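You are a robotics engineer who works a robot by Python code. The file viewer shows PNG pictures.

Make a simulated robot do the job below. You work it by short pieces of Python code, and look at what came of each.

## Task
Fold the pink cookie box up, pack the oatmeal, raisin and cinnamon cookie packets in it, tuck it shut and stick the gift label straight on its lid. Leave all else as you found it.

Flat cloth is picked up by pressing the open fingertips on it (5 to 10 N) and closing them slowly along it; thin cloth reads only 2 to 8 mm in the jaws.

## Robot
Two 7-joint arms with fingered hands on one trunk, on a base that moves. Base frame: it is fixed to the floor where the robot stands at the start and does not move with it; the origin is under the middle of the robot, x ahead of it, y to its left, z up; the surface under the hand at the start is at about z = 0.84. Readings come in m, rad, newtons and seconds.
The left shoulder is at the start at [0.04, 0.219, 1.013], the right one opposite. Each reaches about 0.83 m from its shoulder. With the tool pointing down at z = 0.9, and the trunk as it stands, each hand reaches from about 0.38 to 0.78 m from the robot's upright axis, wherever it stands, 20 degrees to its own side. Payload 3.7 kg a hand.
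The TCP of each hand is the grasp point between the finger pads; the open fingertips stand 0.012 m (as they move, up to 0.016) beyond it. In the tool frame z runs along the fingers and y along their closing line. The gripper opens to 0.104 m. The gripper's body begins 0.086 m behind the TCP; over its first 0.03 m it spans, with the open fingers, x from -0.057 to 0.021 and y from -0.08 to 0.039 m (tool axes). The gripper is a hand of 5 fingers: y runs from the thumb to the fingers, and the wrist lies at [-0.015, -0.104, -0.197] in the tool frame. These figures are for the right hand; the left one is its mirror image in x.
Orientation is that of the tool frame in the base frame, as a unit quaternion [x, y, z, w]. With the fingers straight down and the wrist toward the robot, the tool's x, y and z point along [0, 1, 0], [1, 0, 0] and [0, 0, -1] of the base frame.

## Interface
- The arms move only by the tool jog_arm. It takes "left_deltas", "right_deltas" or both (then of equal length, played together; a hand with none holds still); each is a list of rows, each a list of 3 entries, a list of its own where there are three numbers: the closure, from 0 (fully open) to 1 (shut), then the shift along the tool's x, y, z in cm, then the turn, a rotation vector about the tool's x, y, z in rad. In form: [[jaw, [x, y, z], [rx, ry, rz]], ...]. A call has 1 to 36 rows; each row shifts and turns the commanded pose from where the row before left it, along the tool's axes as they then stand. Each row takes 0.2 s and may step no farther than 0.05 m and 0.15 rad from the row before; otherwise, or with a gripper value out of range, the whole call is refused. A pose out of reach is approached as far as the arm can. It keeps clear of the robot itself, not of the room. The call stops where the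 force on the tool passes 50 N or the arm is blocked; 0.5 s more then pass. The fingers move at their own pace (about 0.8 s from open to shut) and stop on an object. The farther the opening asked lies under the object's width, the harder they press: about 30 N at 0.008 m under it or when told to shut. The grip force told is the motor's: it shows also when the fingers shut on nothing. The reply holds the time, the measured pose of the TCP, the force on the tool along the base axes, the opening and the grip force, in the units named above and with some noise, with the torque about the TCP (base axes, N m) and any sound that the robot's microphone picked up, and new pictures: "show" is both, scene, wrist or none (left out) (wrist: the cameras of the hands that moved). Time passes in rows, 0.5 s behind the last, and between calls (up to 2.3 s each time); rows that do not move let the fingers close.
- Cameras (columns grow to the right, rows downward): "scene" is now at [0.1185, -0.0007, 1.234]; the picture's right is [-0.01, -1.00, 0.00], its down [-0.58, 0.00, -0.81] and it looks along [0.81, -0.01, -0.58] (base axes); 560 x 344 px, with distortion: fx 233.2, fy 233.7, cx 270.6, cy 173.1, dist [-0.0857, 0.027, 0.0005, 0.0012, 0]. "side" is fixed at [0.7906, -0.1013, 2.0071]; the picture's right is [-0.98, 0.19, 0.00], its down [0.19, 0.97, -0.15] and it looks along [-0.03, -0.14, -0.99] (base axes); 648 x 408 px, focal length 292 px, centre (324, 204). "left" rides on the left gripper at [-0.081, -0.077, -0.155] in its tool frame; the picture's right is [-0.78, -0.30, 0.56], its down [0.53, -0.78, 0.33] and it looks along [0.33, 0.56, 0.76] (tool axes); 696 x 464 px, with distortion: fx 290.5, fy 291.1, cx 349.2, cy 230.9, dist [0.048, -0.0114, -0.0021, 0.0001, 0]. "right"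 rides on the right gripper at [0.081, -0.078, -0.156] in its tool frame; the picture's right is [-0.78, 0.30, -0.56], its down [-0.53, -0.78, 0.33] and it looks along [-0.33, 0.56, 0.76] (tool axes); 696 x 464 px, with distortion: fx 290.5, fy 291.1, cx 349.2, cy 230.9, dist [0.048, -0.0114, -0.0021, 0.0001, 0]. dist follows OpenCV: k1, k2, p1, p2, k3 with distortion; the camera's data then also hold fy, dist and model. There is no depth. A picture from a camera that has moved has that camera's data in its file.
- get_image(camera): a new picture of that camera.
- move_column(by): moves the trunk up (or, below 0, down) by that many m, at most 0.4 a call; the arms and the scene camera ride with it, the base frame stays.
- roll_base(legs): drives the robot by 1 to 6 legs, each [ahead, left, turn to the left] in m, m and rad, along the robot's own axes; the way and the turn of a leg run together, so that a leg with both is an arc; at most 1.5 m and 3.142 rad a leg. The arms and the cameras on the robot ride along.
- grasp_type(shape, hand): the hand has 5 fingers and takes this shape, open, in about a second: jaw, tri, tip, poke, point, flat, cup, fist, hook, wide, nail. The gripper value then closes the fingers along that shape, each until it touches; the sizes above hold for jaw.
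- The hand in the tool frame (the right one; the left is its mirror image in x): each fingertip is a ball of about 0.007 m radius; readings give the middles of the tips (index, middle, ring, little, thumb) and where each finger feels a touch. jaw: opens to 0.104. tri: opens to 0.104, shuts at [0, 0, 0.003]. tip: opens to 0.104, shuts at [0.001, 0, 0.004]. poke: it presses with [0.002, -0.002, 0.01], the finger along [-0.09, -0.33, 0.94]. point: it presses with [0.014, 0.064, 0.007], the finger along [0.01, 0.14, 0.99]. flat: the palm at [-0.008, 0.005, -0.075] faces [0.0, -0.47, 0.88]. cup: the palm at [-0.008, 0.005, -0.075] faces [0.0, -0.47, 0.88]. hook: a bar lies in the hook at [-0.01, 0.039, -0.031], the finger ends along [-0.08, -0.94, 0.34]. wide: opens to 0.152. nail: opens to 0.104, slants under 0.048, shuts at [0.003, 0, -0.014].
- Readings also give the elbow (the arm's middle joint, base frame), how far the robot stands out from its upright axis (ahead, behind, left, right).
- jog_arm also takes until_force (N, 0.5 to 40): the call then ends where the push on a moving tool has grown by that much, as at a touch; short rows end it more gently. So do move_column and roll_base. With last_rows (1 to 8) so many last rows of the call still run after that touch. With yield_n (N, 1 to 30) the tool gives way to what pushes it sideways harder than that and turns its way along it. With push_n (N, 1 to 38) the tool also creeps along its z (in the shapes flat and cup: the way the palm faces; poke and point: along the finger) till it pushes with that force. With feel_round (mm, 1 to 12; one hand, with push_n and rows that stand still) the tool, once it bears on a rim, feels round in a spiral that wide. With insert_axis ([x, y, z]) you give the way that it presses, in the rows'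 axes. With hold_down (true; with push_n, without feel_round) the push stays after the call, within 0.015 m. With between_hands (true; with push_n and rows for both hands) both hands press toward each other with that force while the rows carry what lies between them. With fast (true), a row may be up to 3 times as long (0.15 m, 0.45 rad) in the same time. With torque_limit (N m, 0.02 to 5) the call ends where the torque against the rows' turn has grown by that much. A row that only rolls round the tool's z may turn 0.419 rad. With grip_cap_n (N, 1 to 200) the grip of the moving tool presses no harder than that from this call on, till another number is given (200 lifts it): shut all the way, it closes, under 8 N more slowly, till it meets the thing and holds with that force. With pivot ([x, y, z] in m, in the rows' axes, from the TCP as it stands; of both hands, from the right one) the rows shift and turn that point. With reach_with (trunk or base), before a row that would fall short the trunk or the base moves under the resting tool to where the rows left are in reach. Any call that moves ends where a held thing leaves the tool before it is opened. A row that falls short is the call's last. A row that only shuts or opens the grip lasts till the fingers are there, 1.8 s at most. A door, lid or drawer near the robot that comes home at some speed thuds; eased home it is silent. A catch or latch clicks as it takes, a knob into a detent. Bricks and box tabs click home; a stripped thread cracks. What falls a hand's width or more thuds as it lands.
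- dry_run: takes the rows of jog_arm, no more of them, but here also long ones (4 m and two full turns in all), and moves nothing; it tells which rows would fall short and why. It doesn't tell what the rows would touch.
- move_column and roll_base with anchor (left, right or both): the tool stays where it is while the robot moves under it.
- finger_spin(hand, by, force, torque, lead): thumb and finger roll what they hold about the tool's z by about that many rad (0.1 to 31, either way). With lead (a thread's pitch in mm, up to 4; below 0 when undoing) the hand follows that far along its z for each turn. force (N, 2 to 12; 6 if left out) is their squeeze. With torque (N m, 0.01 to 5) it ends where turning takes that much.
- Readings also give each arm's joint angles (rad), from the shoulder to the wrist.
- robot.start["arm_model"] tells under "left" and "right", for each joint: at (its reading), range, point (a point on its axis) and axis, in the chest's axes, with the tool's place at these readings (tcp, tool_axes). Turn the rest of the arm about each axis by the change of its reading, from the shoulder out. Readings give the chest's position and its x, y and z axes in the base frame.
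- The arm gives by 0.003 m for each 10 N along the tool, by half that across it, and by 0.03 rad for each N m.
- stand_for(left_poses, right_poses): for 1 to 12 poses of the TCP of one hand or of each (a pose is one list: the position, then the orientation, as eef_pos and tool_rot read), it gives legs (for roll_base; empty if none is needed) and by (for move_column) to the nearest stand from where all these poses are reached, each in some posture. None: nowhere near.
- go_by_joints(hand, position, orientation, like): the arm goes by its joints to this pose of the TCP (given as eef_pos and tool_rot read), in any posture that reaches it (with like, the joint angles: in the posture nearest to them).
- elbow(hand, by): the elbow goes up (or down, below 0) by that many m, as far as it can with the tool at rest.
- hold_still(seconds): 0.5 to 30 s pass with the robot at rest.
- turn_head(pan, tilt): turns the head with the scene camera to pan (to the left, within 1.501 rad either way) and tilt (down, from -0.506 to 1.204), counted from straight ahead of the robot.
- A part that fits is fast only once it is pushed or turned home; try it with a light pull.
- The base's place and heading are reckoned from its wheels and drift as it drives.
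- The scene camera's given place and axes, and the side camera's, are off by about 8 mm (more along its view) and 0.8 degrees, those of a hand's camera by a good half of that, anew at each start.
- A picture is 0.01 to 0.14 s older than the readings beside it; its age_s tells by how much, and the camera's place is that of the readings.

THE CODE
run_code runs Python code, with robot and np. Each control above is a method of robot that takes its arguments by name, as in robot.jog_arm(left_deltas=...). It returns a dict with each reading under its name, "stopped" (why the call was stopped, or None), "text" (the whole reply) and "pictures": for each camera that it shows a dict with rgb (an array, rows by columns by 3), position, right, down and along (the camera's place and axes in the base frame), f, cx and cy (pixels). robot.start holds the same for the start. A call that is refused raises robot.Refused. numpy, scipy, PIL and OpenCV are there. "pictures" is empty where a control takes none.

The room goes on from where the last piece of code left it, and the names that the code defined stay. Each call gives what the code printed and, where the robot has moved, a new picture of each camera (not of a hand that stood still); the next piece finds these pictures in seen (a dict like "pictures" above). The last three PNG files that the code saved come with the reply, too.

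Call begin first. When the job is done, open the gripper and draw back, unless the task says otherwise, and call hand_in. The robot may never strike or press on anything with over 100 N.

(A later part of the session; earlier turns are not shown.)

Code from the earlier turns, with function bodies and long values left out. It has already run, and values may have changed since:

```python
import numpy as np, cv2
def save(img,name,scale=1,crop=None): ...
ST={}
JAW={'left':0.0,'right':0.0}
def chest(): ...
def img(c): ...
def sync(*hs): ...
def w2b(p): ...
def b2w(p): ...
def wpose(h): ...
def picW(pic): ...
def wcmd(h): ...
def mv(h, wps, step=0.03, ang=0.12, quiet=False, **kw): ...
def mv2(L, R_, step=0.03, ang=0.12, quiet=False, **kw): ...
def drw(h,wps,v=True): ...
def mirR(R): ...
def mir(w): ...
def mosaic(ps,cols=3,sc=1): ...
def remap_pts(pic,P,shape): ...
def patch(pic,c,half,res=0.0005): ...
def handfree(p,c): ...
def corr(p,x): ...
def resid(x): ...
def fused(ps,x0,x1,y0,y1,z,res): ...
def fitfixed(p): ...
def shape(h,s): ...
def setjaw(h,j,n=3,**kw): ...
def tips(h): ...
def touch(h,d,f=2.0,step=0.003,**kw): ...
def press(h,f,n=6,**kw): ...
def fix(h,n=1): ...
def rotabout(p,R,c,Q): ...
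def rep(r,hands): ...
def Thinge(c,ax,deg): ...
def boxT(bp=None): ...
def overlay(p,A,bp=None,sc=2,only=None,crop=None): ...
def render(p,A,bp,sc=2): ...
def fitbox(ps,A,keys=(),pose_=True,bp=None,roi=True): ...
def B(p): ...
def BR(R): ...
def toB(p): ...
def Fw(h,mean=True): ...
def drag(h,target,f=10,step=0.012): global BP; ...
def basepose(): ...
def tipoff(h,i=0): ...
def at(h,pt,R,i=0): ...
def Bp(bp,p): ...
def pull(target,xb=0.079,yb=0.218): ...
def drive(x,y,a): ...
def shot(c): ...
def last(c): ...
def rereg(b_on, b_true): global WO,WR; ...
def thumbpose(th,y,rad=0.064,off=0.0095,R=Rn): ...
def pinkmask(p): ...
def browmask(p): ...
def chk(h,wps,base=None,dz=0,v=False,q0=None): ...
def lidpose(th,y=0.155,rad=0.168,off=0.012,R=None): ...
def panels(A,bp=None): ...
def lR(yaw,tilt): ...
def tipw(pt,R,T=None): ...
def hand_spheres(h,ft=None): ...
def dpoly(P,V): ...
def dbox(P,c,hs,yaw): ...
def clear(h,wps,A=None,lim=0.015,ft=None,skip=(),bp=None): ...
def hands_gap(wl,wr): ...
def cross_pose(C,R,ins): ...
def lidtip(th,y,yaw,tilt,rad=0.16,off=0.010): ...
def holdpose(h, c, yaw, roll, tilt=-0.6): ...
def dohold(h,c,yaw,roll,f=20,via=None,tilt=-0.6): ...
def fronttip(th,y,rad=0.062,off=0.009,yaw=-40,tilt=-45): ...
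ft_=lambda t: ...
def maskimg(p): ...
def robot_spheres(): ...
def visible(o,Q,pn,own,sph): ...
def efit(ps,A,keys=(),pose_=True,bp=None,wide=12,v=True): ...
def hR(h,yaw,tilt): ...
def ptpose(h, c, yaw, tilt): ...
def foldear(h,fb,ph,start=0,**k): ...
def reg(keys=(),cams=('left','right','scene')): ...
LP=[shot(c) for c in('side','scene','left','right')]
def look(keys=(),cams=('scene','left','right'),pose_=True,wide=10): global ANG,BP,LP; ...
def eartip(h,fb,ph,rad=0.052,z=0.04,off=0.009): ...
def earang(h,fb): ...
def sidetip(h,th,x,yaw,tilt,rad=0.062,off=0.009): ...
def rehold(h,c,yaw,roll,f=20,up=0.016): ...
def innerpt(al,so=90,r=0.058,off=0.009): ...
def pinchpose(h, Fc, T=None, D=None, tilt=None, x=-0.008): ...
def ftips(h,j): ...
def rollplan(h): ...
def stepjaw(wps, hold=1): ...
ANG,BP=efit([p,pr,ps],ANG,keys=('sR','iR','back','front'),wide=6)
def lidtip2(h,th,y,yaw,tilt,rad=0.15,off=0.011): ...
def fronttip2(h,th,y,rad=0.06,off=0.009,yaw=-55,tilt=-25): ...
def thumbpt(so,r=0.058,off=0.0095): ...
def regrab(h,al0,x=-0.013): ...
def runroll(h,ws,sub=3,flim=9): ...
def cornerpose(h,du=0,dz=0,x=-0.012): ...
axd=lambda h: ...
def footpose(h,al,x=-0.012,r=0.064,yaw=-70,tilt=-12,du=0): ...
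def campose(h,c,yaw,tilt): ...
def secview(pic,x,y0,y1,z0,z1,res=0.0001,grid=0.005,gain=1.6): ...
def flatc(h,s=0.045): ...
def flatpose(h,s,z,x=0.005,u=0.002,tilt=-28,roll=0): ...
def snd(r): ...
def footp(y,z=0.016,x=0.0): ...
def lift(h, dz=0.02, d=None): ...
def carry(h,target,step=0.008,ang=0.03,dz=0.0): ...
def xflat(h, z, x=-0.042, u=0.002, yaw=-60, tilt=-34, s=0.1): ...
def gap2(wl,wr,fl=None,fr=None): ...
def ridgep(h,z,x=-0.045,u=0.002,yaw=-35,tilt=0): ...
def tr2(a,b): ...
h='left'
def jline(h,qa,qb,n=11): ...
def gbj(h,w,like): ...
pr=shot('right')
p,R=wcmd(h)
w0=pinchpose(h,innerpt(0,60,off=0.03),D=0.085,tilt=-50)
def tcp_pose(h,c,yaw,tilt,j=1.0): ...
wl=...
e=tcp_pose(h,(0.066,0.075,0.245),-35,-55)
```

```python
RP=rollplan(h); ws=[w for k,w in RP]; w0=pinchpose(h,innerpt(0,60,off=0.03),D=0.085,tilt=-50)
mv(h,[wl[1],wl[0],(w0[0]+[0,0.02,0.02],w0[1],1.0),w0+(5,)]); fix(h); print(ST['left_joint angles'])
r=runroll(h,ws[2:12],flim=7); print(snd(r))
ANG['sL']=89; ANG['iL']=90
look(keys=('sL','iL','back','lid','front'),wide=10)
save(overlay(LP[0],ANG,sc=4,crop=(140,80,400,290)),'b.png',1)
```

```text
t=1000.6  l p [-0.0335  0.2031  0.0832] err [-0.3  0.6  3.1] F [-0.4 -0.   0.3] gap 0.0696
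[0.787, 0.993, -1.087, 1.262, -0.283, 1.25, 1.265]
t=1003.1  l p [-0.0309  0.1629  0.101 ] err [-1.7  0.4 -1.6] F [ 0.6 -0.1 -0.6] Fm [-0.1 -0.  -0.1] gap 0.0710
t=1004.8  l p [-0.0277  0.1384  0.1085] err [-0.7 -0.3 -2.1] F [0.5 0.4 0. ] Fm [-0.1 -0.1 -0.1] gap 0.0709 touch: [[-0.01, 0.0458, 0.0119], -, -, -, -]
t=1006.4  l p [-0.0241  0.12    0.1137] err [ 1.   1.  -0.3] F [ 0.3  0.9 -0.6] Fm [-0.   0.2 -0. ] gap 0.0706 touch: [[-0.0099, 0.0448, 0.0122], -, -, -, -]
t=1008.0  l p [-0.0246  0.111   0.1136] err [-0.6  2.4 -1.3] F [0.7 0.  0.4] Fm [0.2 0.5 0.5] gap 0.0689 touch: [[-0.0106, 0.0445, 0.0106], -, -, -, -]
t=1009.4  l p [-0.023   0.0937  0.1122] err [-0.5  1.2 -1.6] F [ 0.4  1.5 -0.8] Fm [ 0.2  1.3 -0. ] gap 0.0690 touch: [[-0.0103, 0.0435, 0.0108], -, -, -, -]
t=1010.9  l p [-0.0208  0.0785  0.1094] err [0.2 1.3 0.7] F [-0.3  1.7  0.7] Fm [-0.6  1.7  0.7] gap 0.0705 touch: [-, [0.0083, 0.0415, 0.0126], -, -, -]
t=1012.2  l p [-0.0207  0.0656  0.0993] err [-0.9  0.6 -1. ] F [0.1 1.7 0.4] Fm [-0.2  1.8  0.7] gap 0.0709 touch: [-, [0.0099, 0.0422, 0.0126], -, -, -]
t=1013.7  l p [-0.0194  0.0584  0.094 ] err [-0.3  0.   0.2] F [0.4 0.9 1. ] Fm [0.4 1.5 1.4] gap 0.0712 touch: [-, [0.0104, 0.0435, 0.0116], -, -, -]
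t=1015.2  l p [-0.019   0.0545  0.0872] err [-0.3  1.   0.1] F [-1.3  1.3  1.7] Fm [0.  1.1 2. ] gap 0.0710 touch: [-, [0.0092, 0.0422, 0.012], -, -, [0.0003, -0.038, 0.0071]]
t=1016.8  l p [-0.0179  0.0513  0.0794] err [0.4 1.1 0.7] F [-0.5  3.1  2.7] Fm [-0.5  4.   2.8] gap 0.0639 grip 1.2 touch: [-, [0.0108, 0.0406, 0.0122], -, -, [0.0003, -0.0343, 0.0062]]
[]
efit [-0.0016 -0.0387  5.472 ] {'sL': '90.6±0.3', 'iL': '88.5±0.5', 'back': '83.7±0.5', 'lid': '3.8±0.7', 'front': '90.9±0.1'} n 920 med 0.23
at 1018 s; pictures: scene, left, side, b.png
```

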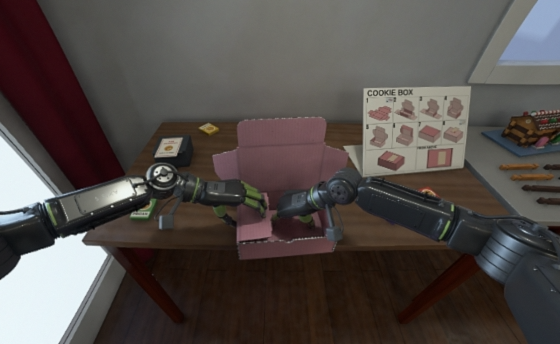

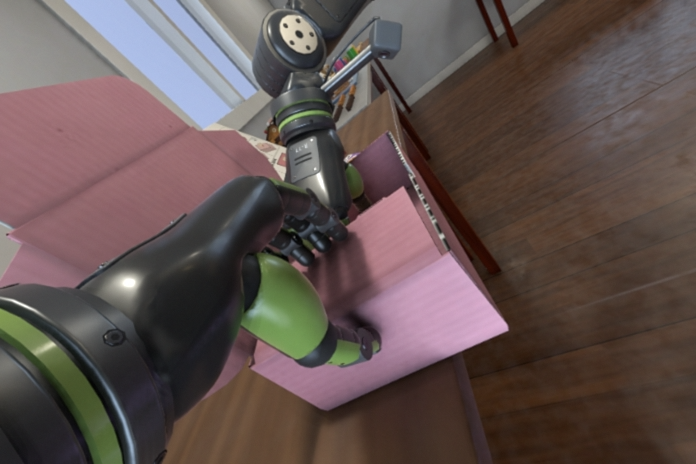

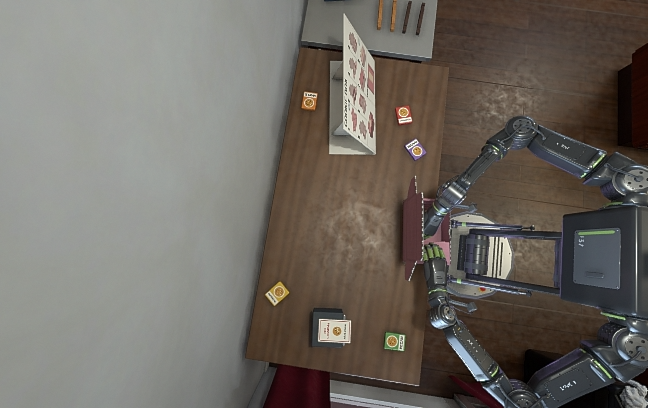

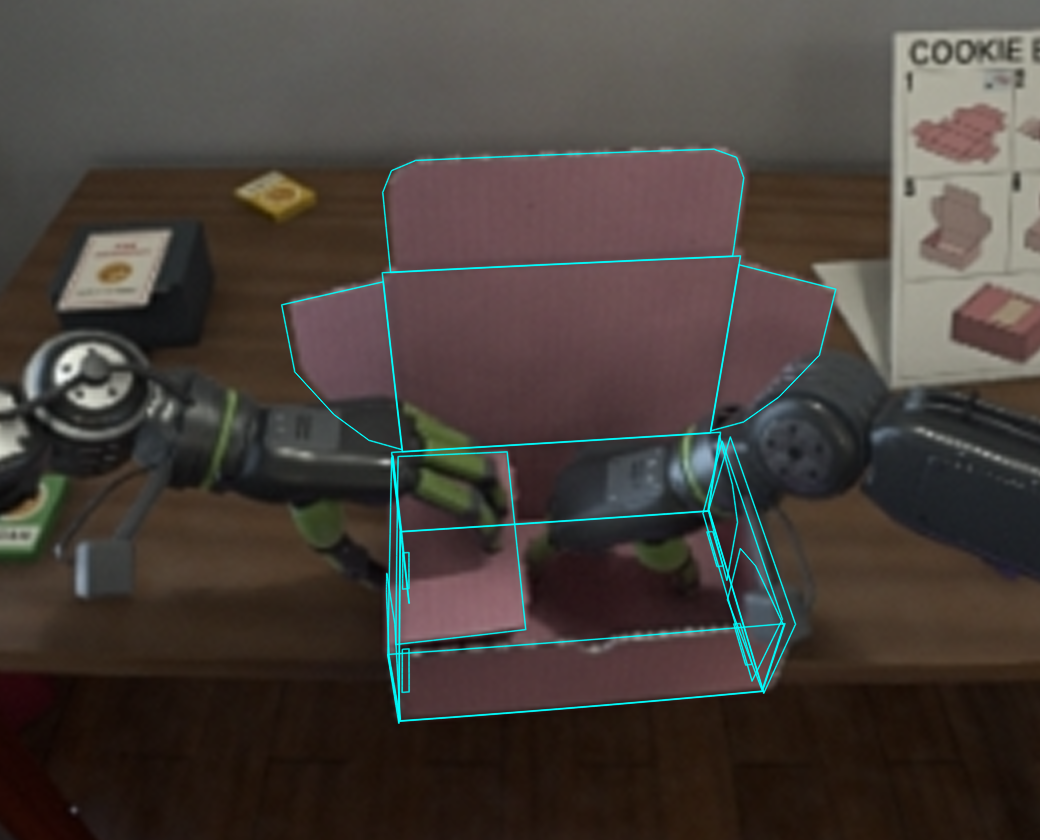

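```python
RP=rollplan(h); ws=[w for k,w in RP]
r=runroll(h,ws[12:16],flim=9); print(snd(r))
ANG['iL']=148
look(keys=('sL','iL','back','lid','front'),wide=10)
save(overlay(LP[2],ANG,sc=1.5),'b.png',1)
```

```text
t=1021.1  l p [-0.018   0.0521  0.0702] err [0.3 0.2 0.9] F [-0.7  1.7  1.8] Fm [-0.4  2.8  3.2] gap 0.0588 grip 1.1 touch: [-, [0.011, 0.0371, 0.0113], -, -, [-0.0001, -0.0313, 0.0052]]
t=1022.7  l p [-0.0185  0.053   0.0605] err [-0.1  0.1  0.4] F [-0.4  0.4  3. ] Fm [-0.4  1.6  2.9] gap 0.0516 grip 1.8 touch: [[-0.0064, 0.0296, 0.0098], [0.0125, 0.0325, 0.0114], -, -, [0.0008, -0.0268, 0.0035]]
t=1024.4  l p [-0.0194  0.056   0.0497] err [-0.7 -0.1 -0.3] F [-1.1  0.7  2.7] Fm [-0.8  1.9  2.2] gap 0.0436 grip 1.6 touch: [-, [0.0145, 0.028, 0.0106], [0.0272, 0.0216, 0.0044], -, [0.0003, -0.0239, 0.0034]]
t=1026.0  l p [-0.0191  0.0637  0.0414] err [0.  2.8 0.4] F [0.2 1.  3.1] Fm [-0.5  2.   3. ] gap 0.0355 grip 2.4 touch: [[-0.0057, 0.0195, 0.0066], [0.0117, 0.0203, 0.0089], -, -, [0.0001, -0.0173, 0.0016]]
[]
efit [-0.0024 -0.0401  5.4912] {'sL': '89.5±0.3', 'iL': '149.4±0.7', 'back': '86.4±0.6', 'lid': '0.1±1.0', 'front': '90.8±0.2'} n 694 med 0.22
at 1027 s; pictures: scene, left, side, b.png
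```

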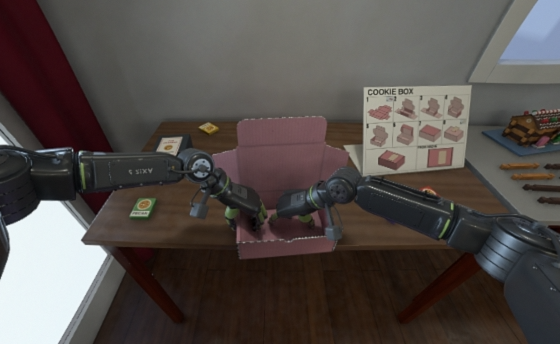

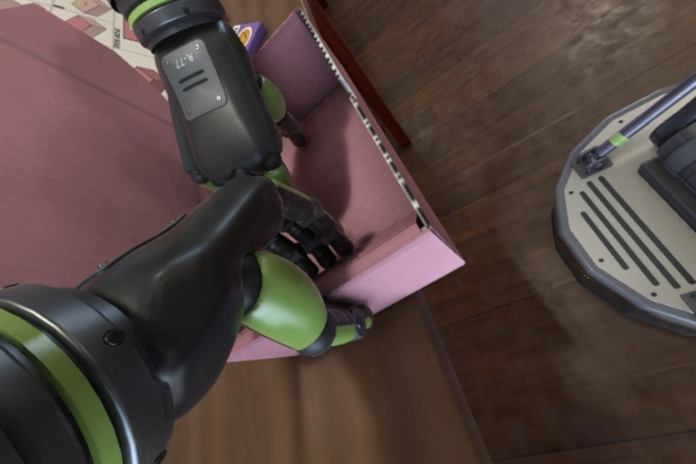

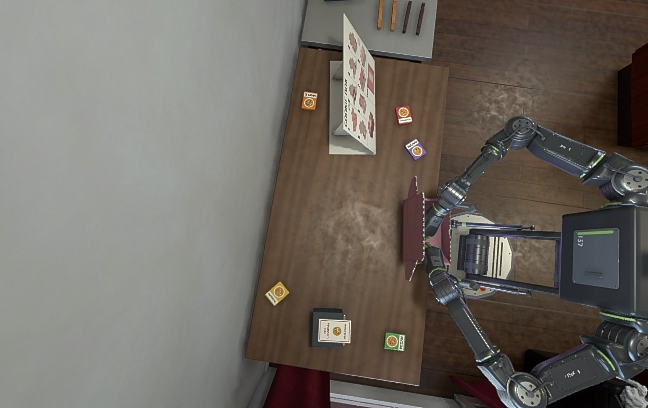

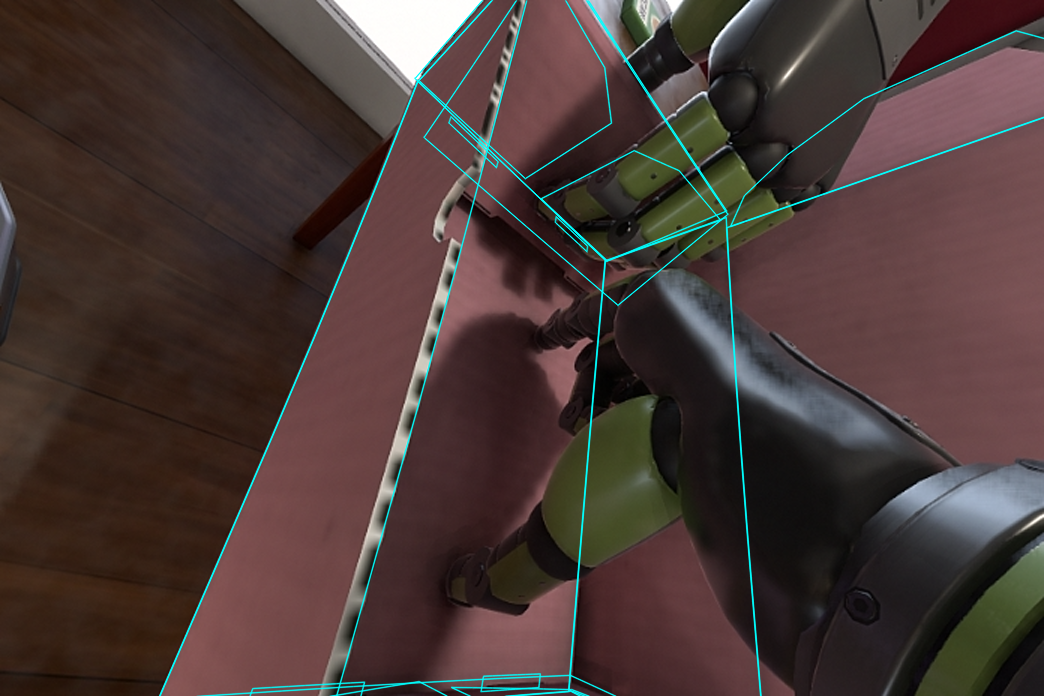

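```python
RP=rollplan(h); ws=[w for k,w in RP]
w=ws[16]; r=runroll(h,[w],flim=9); print(snd(r))
w=ws[17]
r=mv(h,[(w[0],w[1],JAW[h],4)]); print(snd(r))
r=mv(h,[(w[0],w[1],1.0,6)],grip_cap_n=25); print(snd(r))
ANG['iL']=178
look(keys=('sL','back','lid','front'),wide=10); print([toB(t) for t in tips(h)])
save(LP[2]['rgb'],'b.png',4,(260,0,500,230))
```

```text
t=1030.4  l p [-0.0198  0.0664  0.0342] err [0.8 0.8 1.1] F [-0.4  2.   6. ] Fm [0.1 2.8 4.8] gap 0.0264 grip 12.2 touch: [[-0.0068, 0.0154, 0.0056], [0.0127, 0.0157, 0.0087], -, -, [-0.0001, -0.0132, 0.0009]]
[]
t=1031.8  l p [-0.0202  0.0676  0.0318] err [ 1.  -4.3  4.1] F [ 0.7 -4.6  8.8] gap 0.0284 grip 7.2 touch: [[-0.0059, 0.0162, 0.0051], [0.0141, 0.0168, 0.0077], [0.0271, 0.0141, 0.0031], -, [0.0, -0.0132, 0.0012]]
[]
t=1033.3  l p [-0.0196  0.0689  0.0302] err [ 1.5 -3.   2.5] F [ 0.3 -1.4  8.9] Fm [ 0.5 -1.9  8.5] gap 0.0229 grip 24.7 touch: [[-0.006, 0.0125, 0.0058], [0.0135, 0.0151, 0.0078], [0.0264, 0.0125, 0.0013], -, [0.0005, -0.0102, 0.0018]]
[]
efit [-0.0023 -0.0392  5.442 ] {'sL': '88.5±0.3', 'back': '85.3±0.6', 'lid': '1.8±1.0', 'front': '90.1±0.2'} n 667 med 0.30
[array([-0.0126,  0.0928,  0.0254]), array([0.0035, 0.0911, 0.0246]), array([0.0198, 0.0923, 0.0288]), array([0.0359, 0.0899, 0.0392]), array([-0.0069,  0.1257,  0.0306])]
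at 1034 s; pictures: scene, left, side, b.png
```

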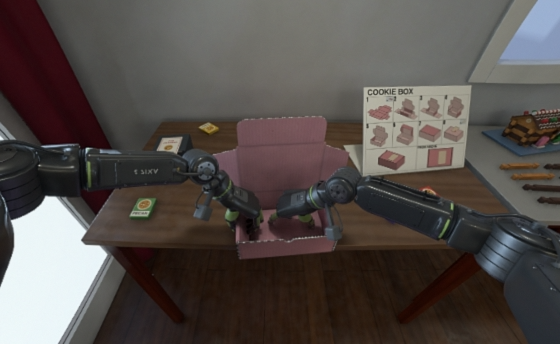

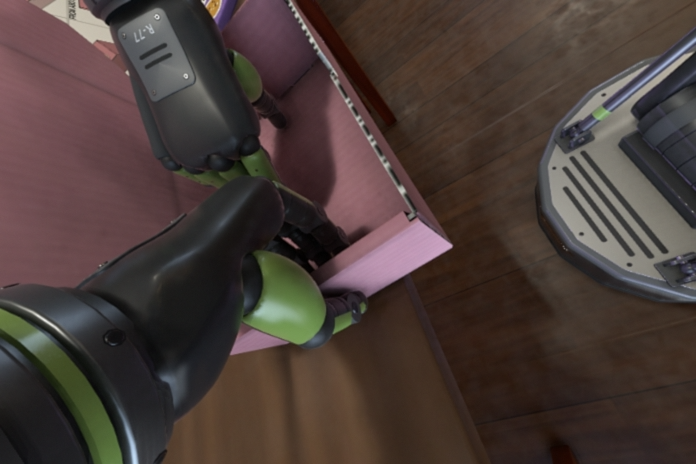

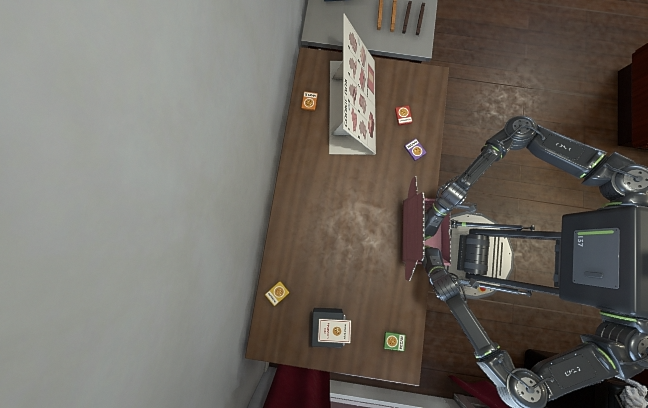

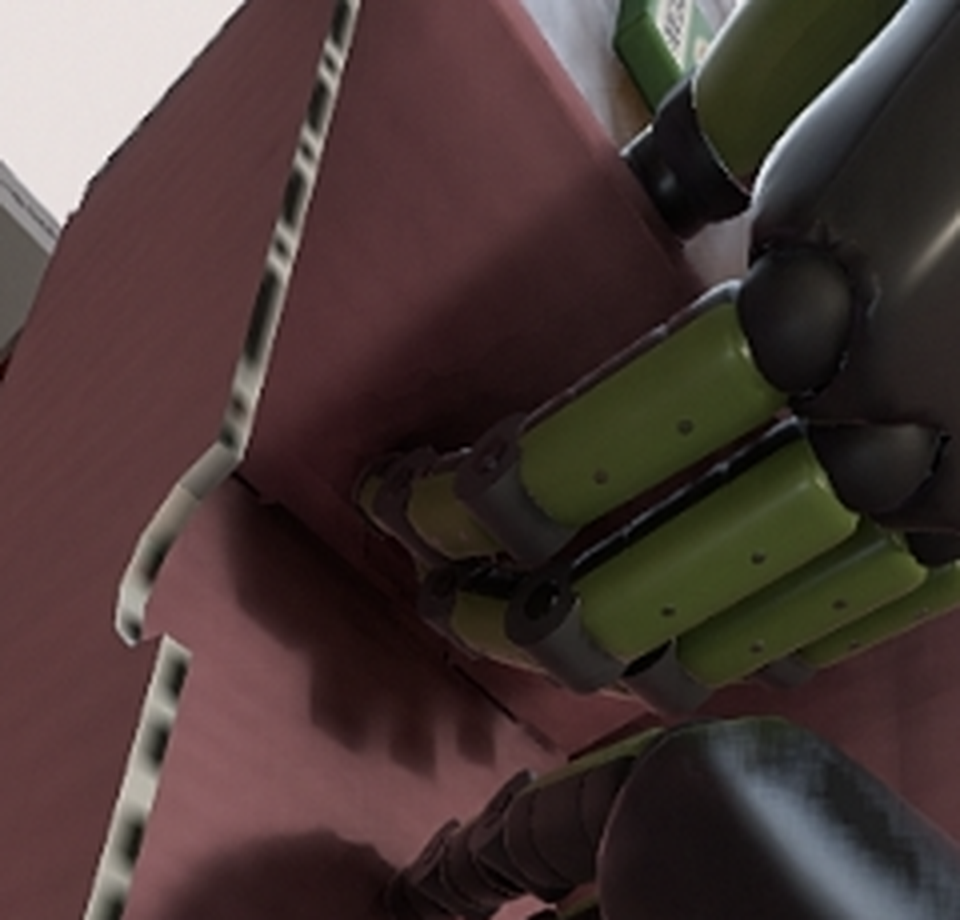

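```python
p,R=wcmd(h)
for dz in(0.004,0.007):
    r=mv(h,[(p+[0,-0.001,dz],R,1.0,2),(p+[0,-0.001,dz],R,1.0,3)],grip_cap_n=40); print(snd(r),Fw('right'))
    if ST['left_finger_gap']<0.012: break
print([toB(t) for t in tips(h)])
pr=shot('right'); save(pr['rgb'],'b.png',4,(260,0,500,230))
```

```text
t=1037.2  l p [-0.0203  0.0744  0.0302] err [ 0.9  3.5 -1.5] F [0.9 6.6 2.6] Fm [0.1 7.  1.7] gap 0.0114 grip 29.8 touch: [[-0.0079, 0.0048, 0.0034], [0.0112, 0.0049, 0.0028], [0.0265, 0.0051, -0.0001], -, [-0.0004, -0.0055, 0.0001]]
[] [-2.4941 -0.4355 21.8   ]
[array([-0.0147,  0.1062,  0.0269]), array([0.0037, 0.1056, 0.0264]), array([0.0207, 0.1038, 0.0286]), array([0.0362, 0.1014, 0.0404]), array([-0.0073,  0.1239,  0.0308])]
at 1038 s; pictures: scene, left, side, b.png
```

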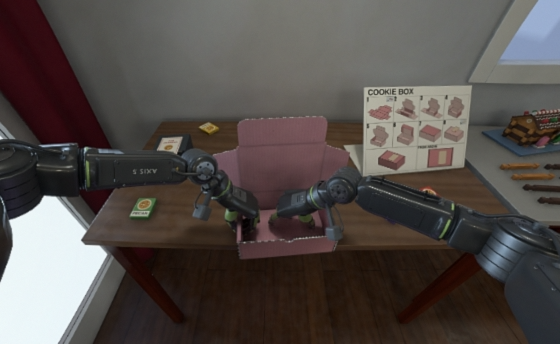

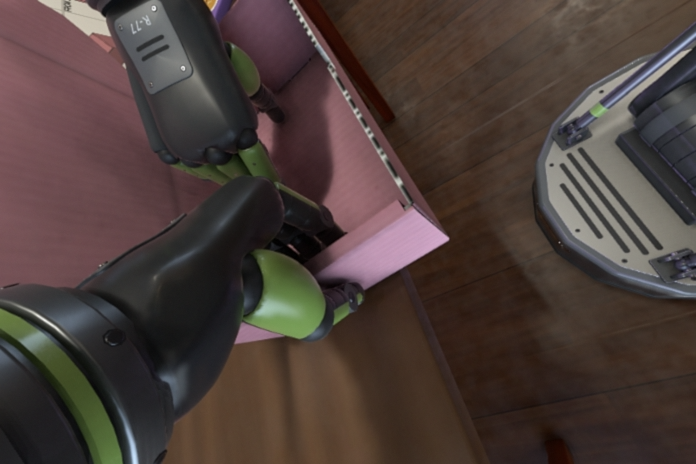

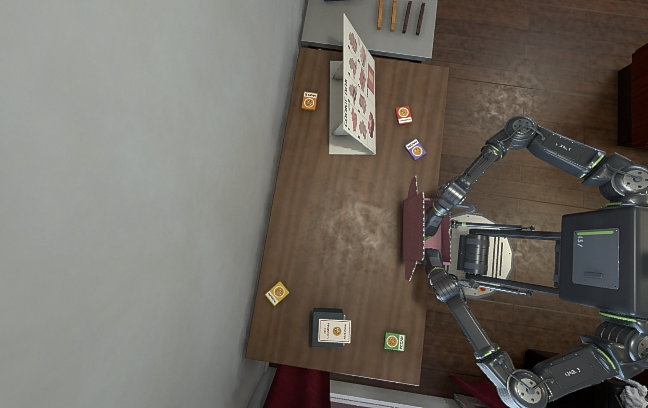

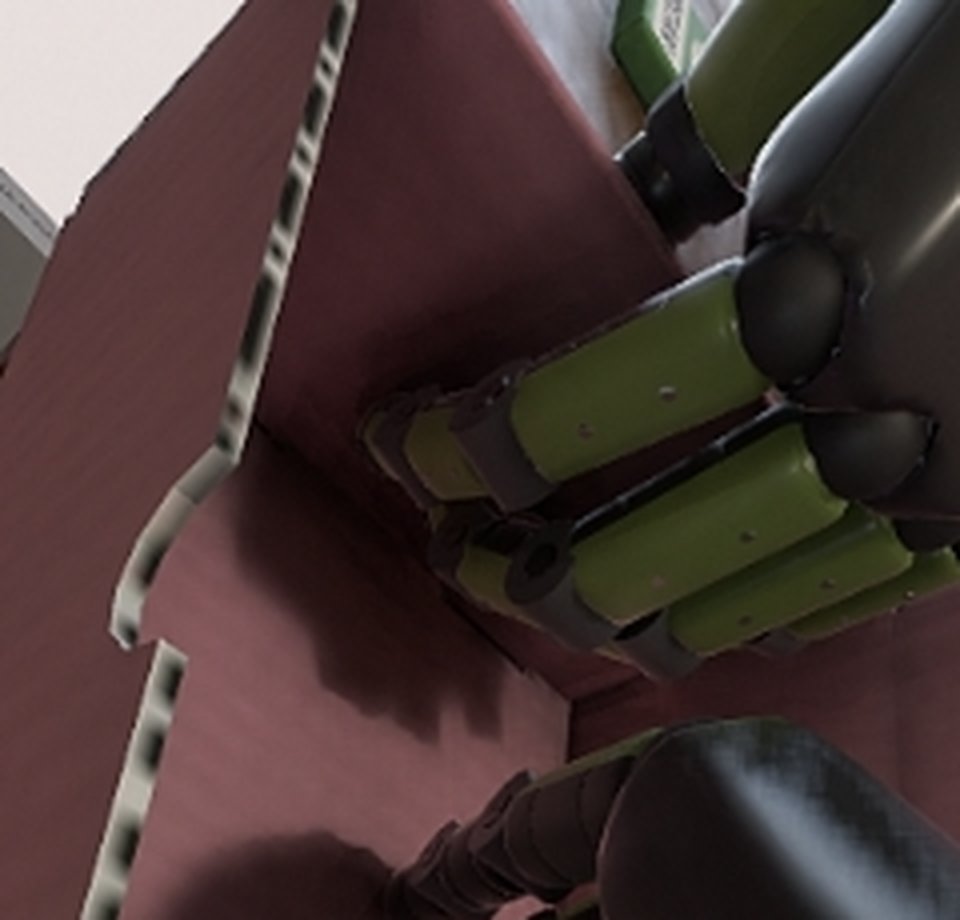

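```python
p,R=wcmd(h)
r=mv(h,[(p+[0,0.005,0],R,1.0,2),(p+[0,0.005,0],R,1.0,3)]); print(snd(r))
r=lift('right',0.02); print(snd(r))
p,R=wcmd('right')
w=[(p+[0,0,0.10],R),(p+[-0.04,-0.02,0.14],R)]; clear('right',w); print([gap2(wpose('left'),a) for a in w]); r=mv('right',w); print(snd(r))
look(keys=('sL','back','lid','front'))
r=carry('left',(0.035,-0.03,0.0),step=0.005,ang=0.02); print(snd(r)); BP=np.array([0.035,-0.03,0.0])
look(keys=('sL','back','lid','front')); print([toB(t) for t in tips(h)])
```

```text
t=1041.1  l p [-0.0176  0.075   0.0308] err [ 3.6 -0.9 -0.9] F [ 2.8 -1.4  1. ] Fm [ 0.6 -0.7  0. ] gap 0.0089 grip 30.0 touch: [[-0.0133, 0.0045, 0.0029], [0.0118, 0.0054, 0.0023], [0.0262, 0.0041, -0.0016], -, [-0.0015, -0.0051, 0.0015]]
[]
t=1042.5  r p [ 0.0132 -0.0645  0.0302] F [-0.3  0.6 -0.1] gap 0.0949
[]
r clear: ok
['26mm ring/index', '60mm palm/index']
t=1044.5  r p [-0.0258 -0.0851  0.1709] err [ 1.  -0.6  0.7] F [-0.4 -0.  -0.4] gap 0.0949
[]
efit [ 0.0084 -0.039   8.3767] {'sL': '91.1±0.3', 'back': '92.9±0.4', 'lid': '-6.9±0.7', 'front': '84.7±0.2'} n 947 med 0.60
0.83(j7)
t=1049.5  l p [0.0232 0.0864 0.0312] err [-0.8 -1.2 -0.1] F [-1.2 -1.1  2.5] Fm [-1.1 -0.3  2.7] gap 0.0080 grip 30.3 touch: [[-0.0038, 0.0054, 0.0044], [0.0095, 0.0043, 0.0031], [0.0253, 0.0011, -0.0013], -, [0.0009, -0.0052, 0.0007]]
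[]
efit [ 0.0341 -0.033  -1.2397] {'sL': '91.1±0.3', 'back': '88.4±0.4', 'lid': '-3.8±0.8', 'front': '82.9±0.3'} n 889 med 0.63
[array([-0.0161,  0.1091,  0.026 ]), array([-0.0014,  0.1113,  0.0287]), array([0.0136, 0.1122, 0.0317]), array([0.0292, 0.1058, 0.042 ]), array([-0.0127,  0.1278,  0.0314])]
at 1050 s; pictures: scene, right, left, side
```

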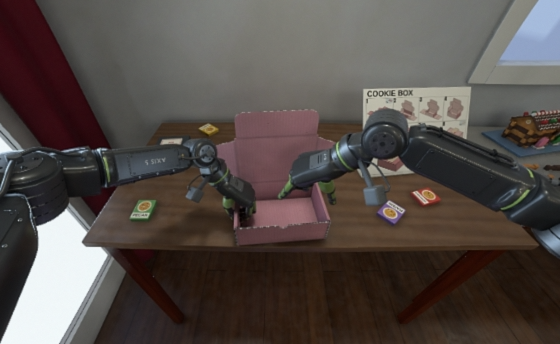

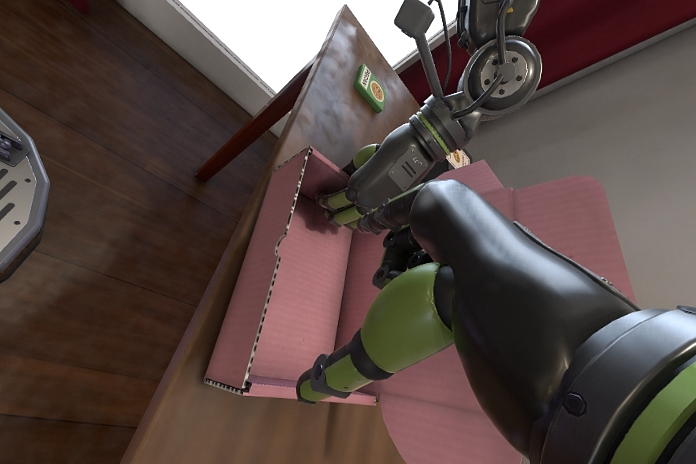

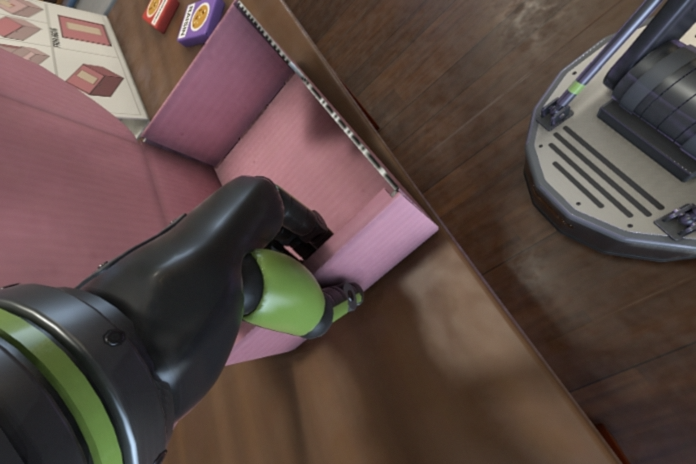

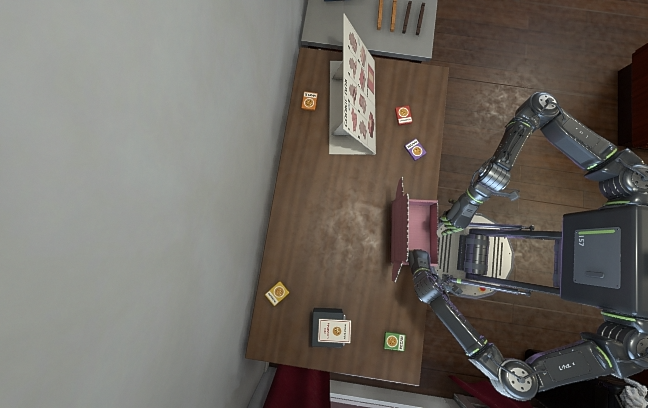

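```python
sync('left'); p,R=wcmd('left'); r=mv('left',[(p,R,1.0,4)],grip_cap_n=8); print(snd(r))
ANG['front']=88; ANG['back']=86; ANG['lid']=1
look(keys=('sL','back','lid','front','sR')); print([toB(t) for t in tips('left')])
save(overlay(LP[0],ANG,sc=4,crop=(140,80,400,290)),'a.png',1)
save(overlay(LP[2],ANG,sc=2,crop=(150,100,500,440)),'b.png',1)
save(overlay(LP[1],ANG,sc=2,crop=(100,0,500,380)),'c.png',1)
```

```text
t=1053.5  l p [0.0244 0.0861 0.0312] err [ 1.2 -0.3  0. ] F [1.1 0.1 2.7] Fm [ 0.1 -0.5  2.5] gap 0.0117 grip 8.8 touch: [[-0.0074, 0.0076, 0.0042], [0.0102, 0.0037, 0.0024], -, -, [0.0016, -0.0044, 0.0015]]
   | heard: click, click
['heard: click, click']
efit [ 0.0315 -0.0333 -1.5678] {'sL': '91.1±0.3', 'back': '84.3±0.4', 'lid': '1.0±0.8', 'front': '88.1±0.3', 'sR': '85.9±0.2'} n 894 med 0.59
[array([-0.0171,  0.1087,  0.0266]), array([-0.0001,  0.1104,  0.029 ]), array([0.0164, 0.1074, 0.0301]), array([0.0324, 0.1061, 0.0421]), array([-0.0094,  0.1294,  0.0308])]
at 1054 s; pictures: scene, side, a.png, b.png, c.png
```

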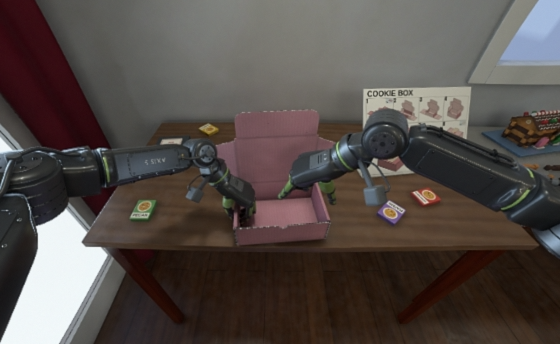

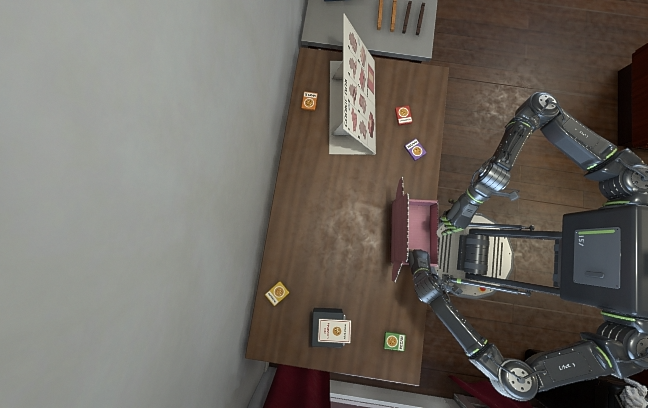

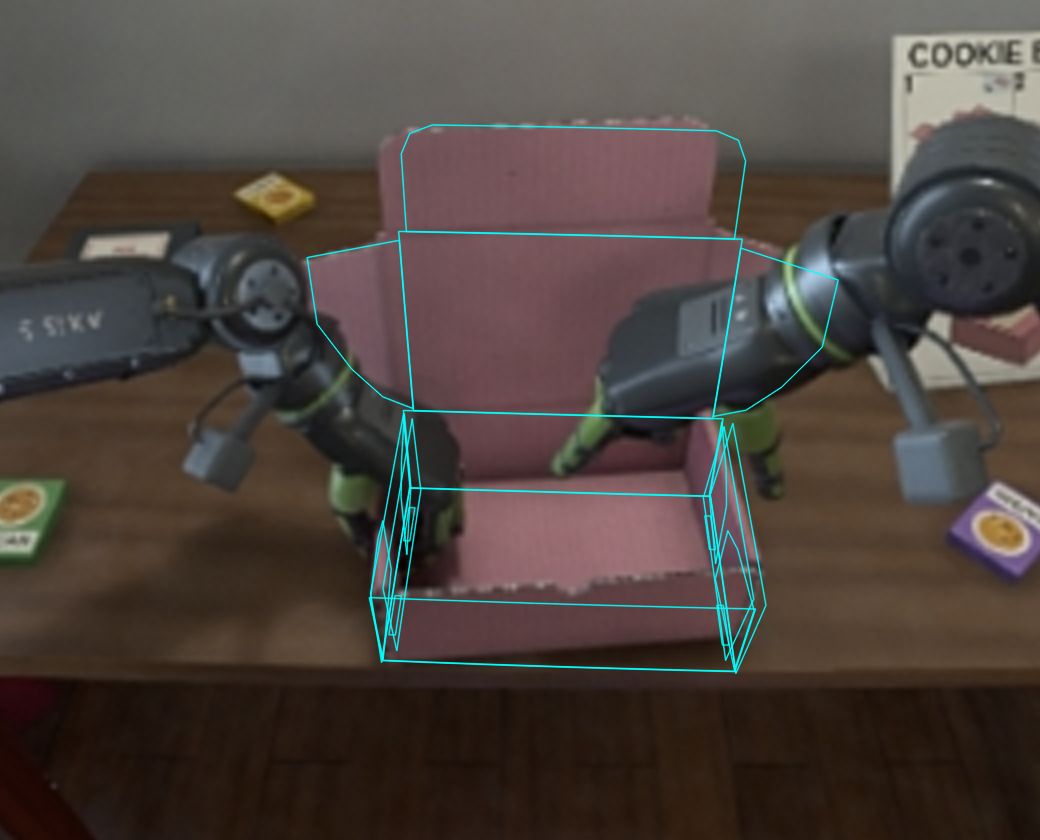

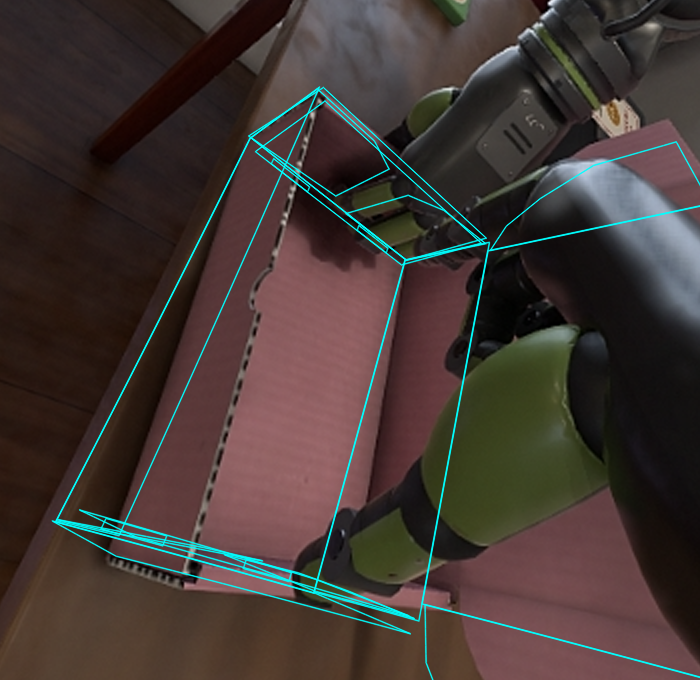

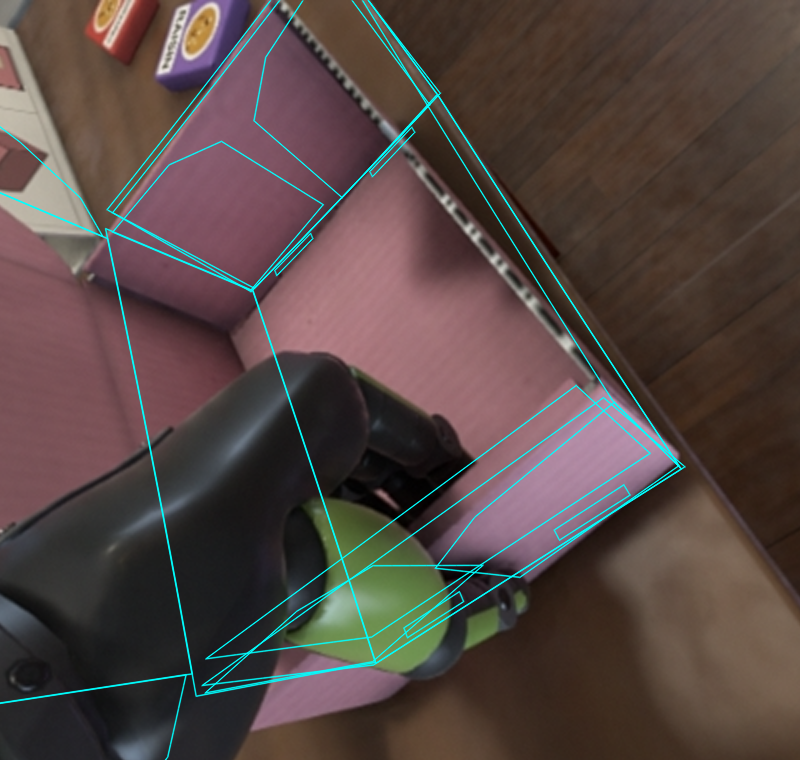

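```python
ANG['iL']=180; ANG['sL']=88; ANG['front']=90; ANG['back']=86; ANG['lid']=1; ANG['eFL']=92; BP=np.array([0.047,-0.033,6.0])
p,R=wcmd('left'); r=mv('left',[(p,R,0.7,5)]); print(snd(r))
look(keys=('sL','back','lid','front','sR'),wide=14); print([toB(t) for t in tips('left')])
save(overlay(LP[0],ANG,sc=4,crop=(140,80,400,290)),'a.png',1)
save(LP[2]['rgb'],'b.png',4,(260,120,420,260))
```

```text
t=1059.0  l p [0.0226 0.0871 0.0297] err [-0.6  0.6 -1.5] F [-0.3 -0.4 -0.9] Fm [ 0.2 -0.2  0.8] gap 0.0320
[]
efit [ 0.0436 -0.0292  5.3502] {'sL': '88.9±0.2', 'back': '90.1±0.4', 'lid': '-5.0±0.6', 'front': '90.2±0.1', 'sR': '85.6±0.2'} n 1091 med 0.33
[array([-0.0185,  0.098 ,  0.0219]), array([-0.002 ,  0.0954,  0.0223]), array([0.0132, 0.0911, 0.0266]), array([0.0285, 0.0853, 0.0377]), array([-0.0059,  0.1413,  0.0308])]
at 1060 s; pictures: scene, left, side, a.png, b.png
```

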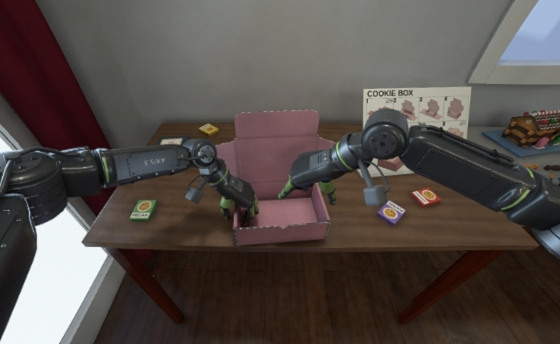

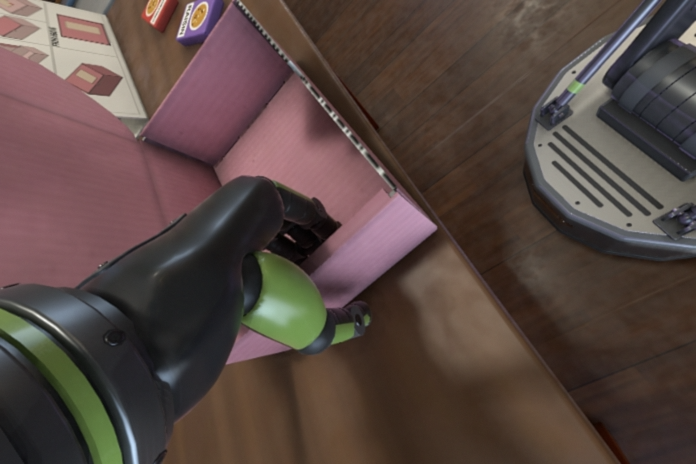

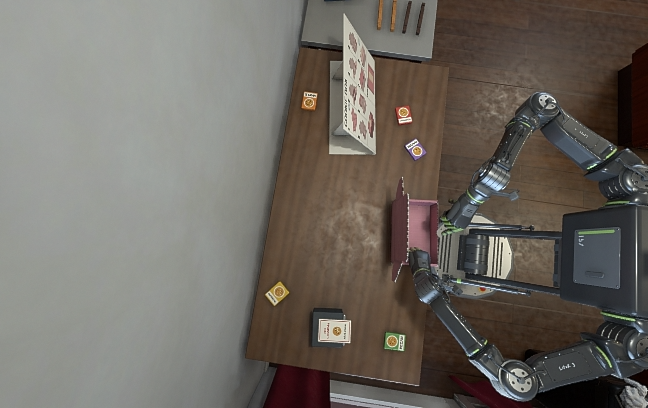

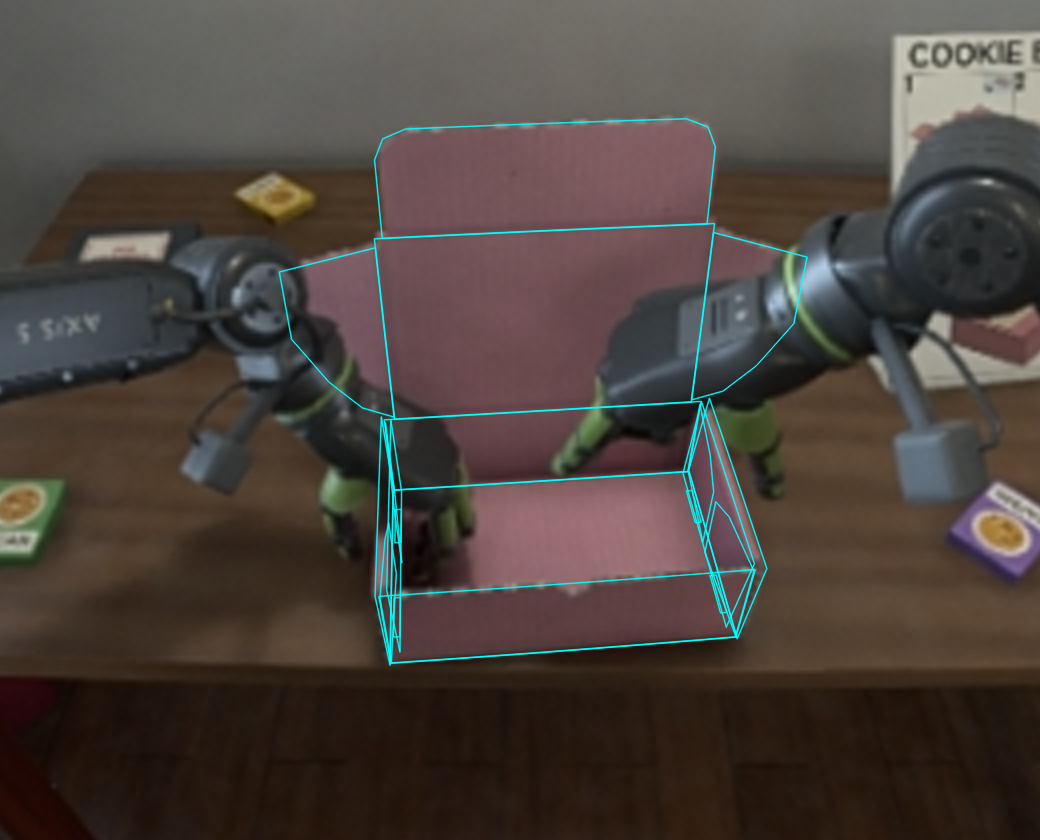

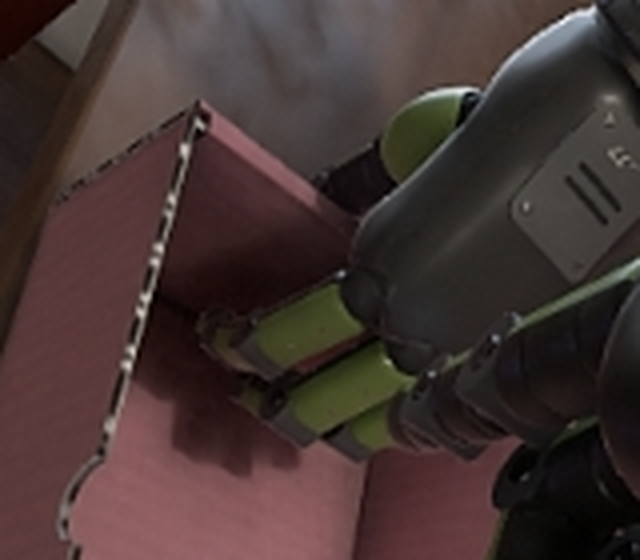

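```python
p,R=wcmd('left')
w=[(p+[0,0.003,0.085],R,0.7),(p+[-0.02,0.06,0.14],R,0.7)]; clear('left',w); print(chk('left',w)); r=mv('left',w); print(snd(r))
look(keys=('sL','back','lid','front','sR','dL','dR','tuck'))
save(LP[2]['rgb'],'b.png',4,(240,120,420,280))
save(LP[1]['rgb'],'a.png',1.5)
```

```text
l clear: ok
0.76(j7) 0.73(j6)
t=1063.7  l p [0.0042 0.1469 0.1726] err [1.  0.5 1.4] F [-0.7  0.3 -0.2] gap 0.0320
[]
efit [ 0.0439 -0.0277  5.3856] {'sL': '90.1±0.2', 'back': '87.9±0.5', 'lid': '-2.2±0.7', 'front': '89.2±0.2', 'sR': '84.3±0.2', 'dL': '-18.1±1.3', 'dR': '1.5±0.6', 'tuck': '1.7±0.9'} n 1222 med 0.21
at 1064 s; pictures: scene, left, side, b.png, a.png
```

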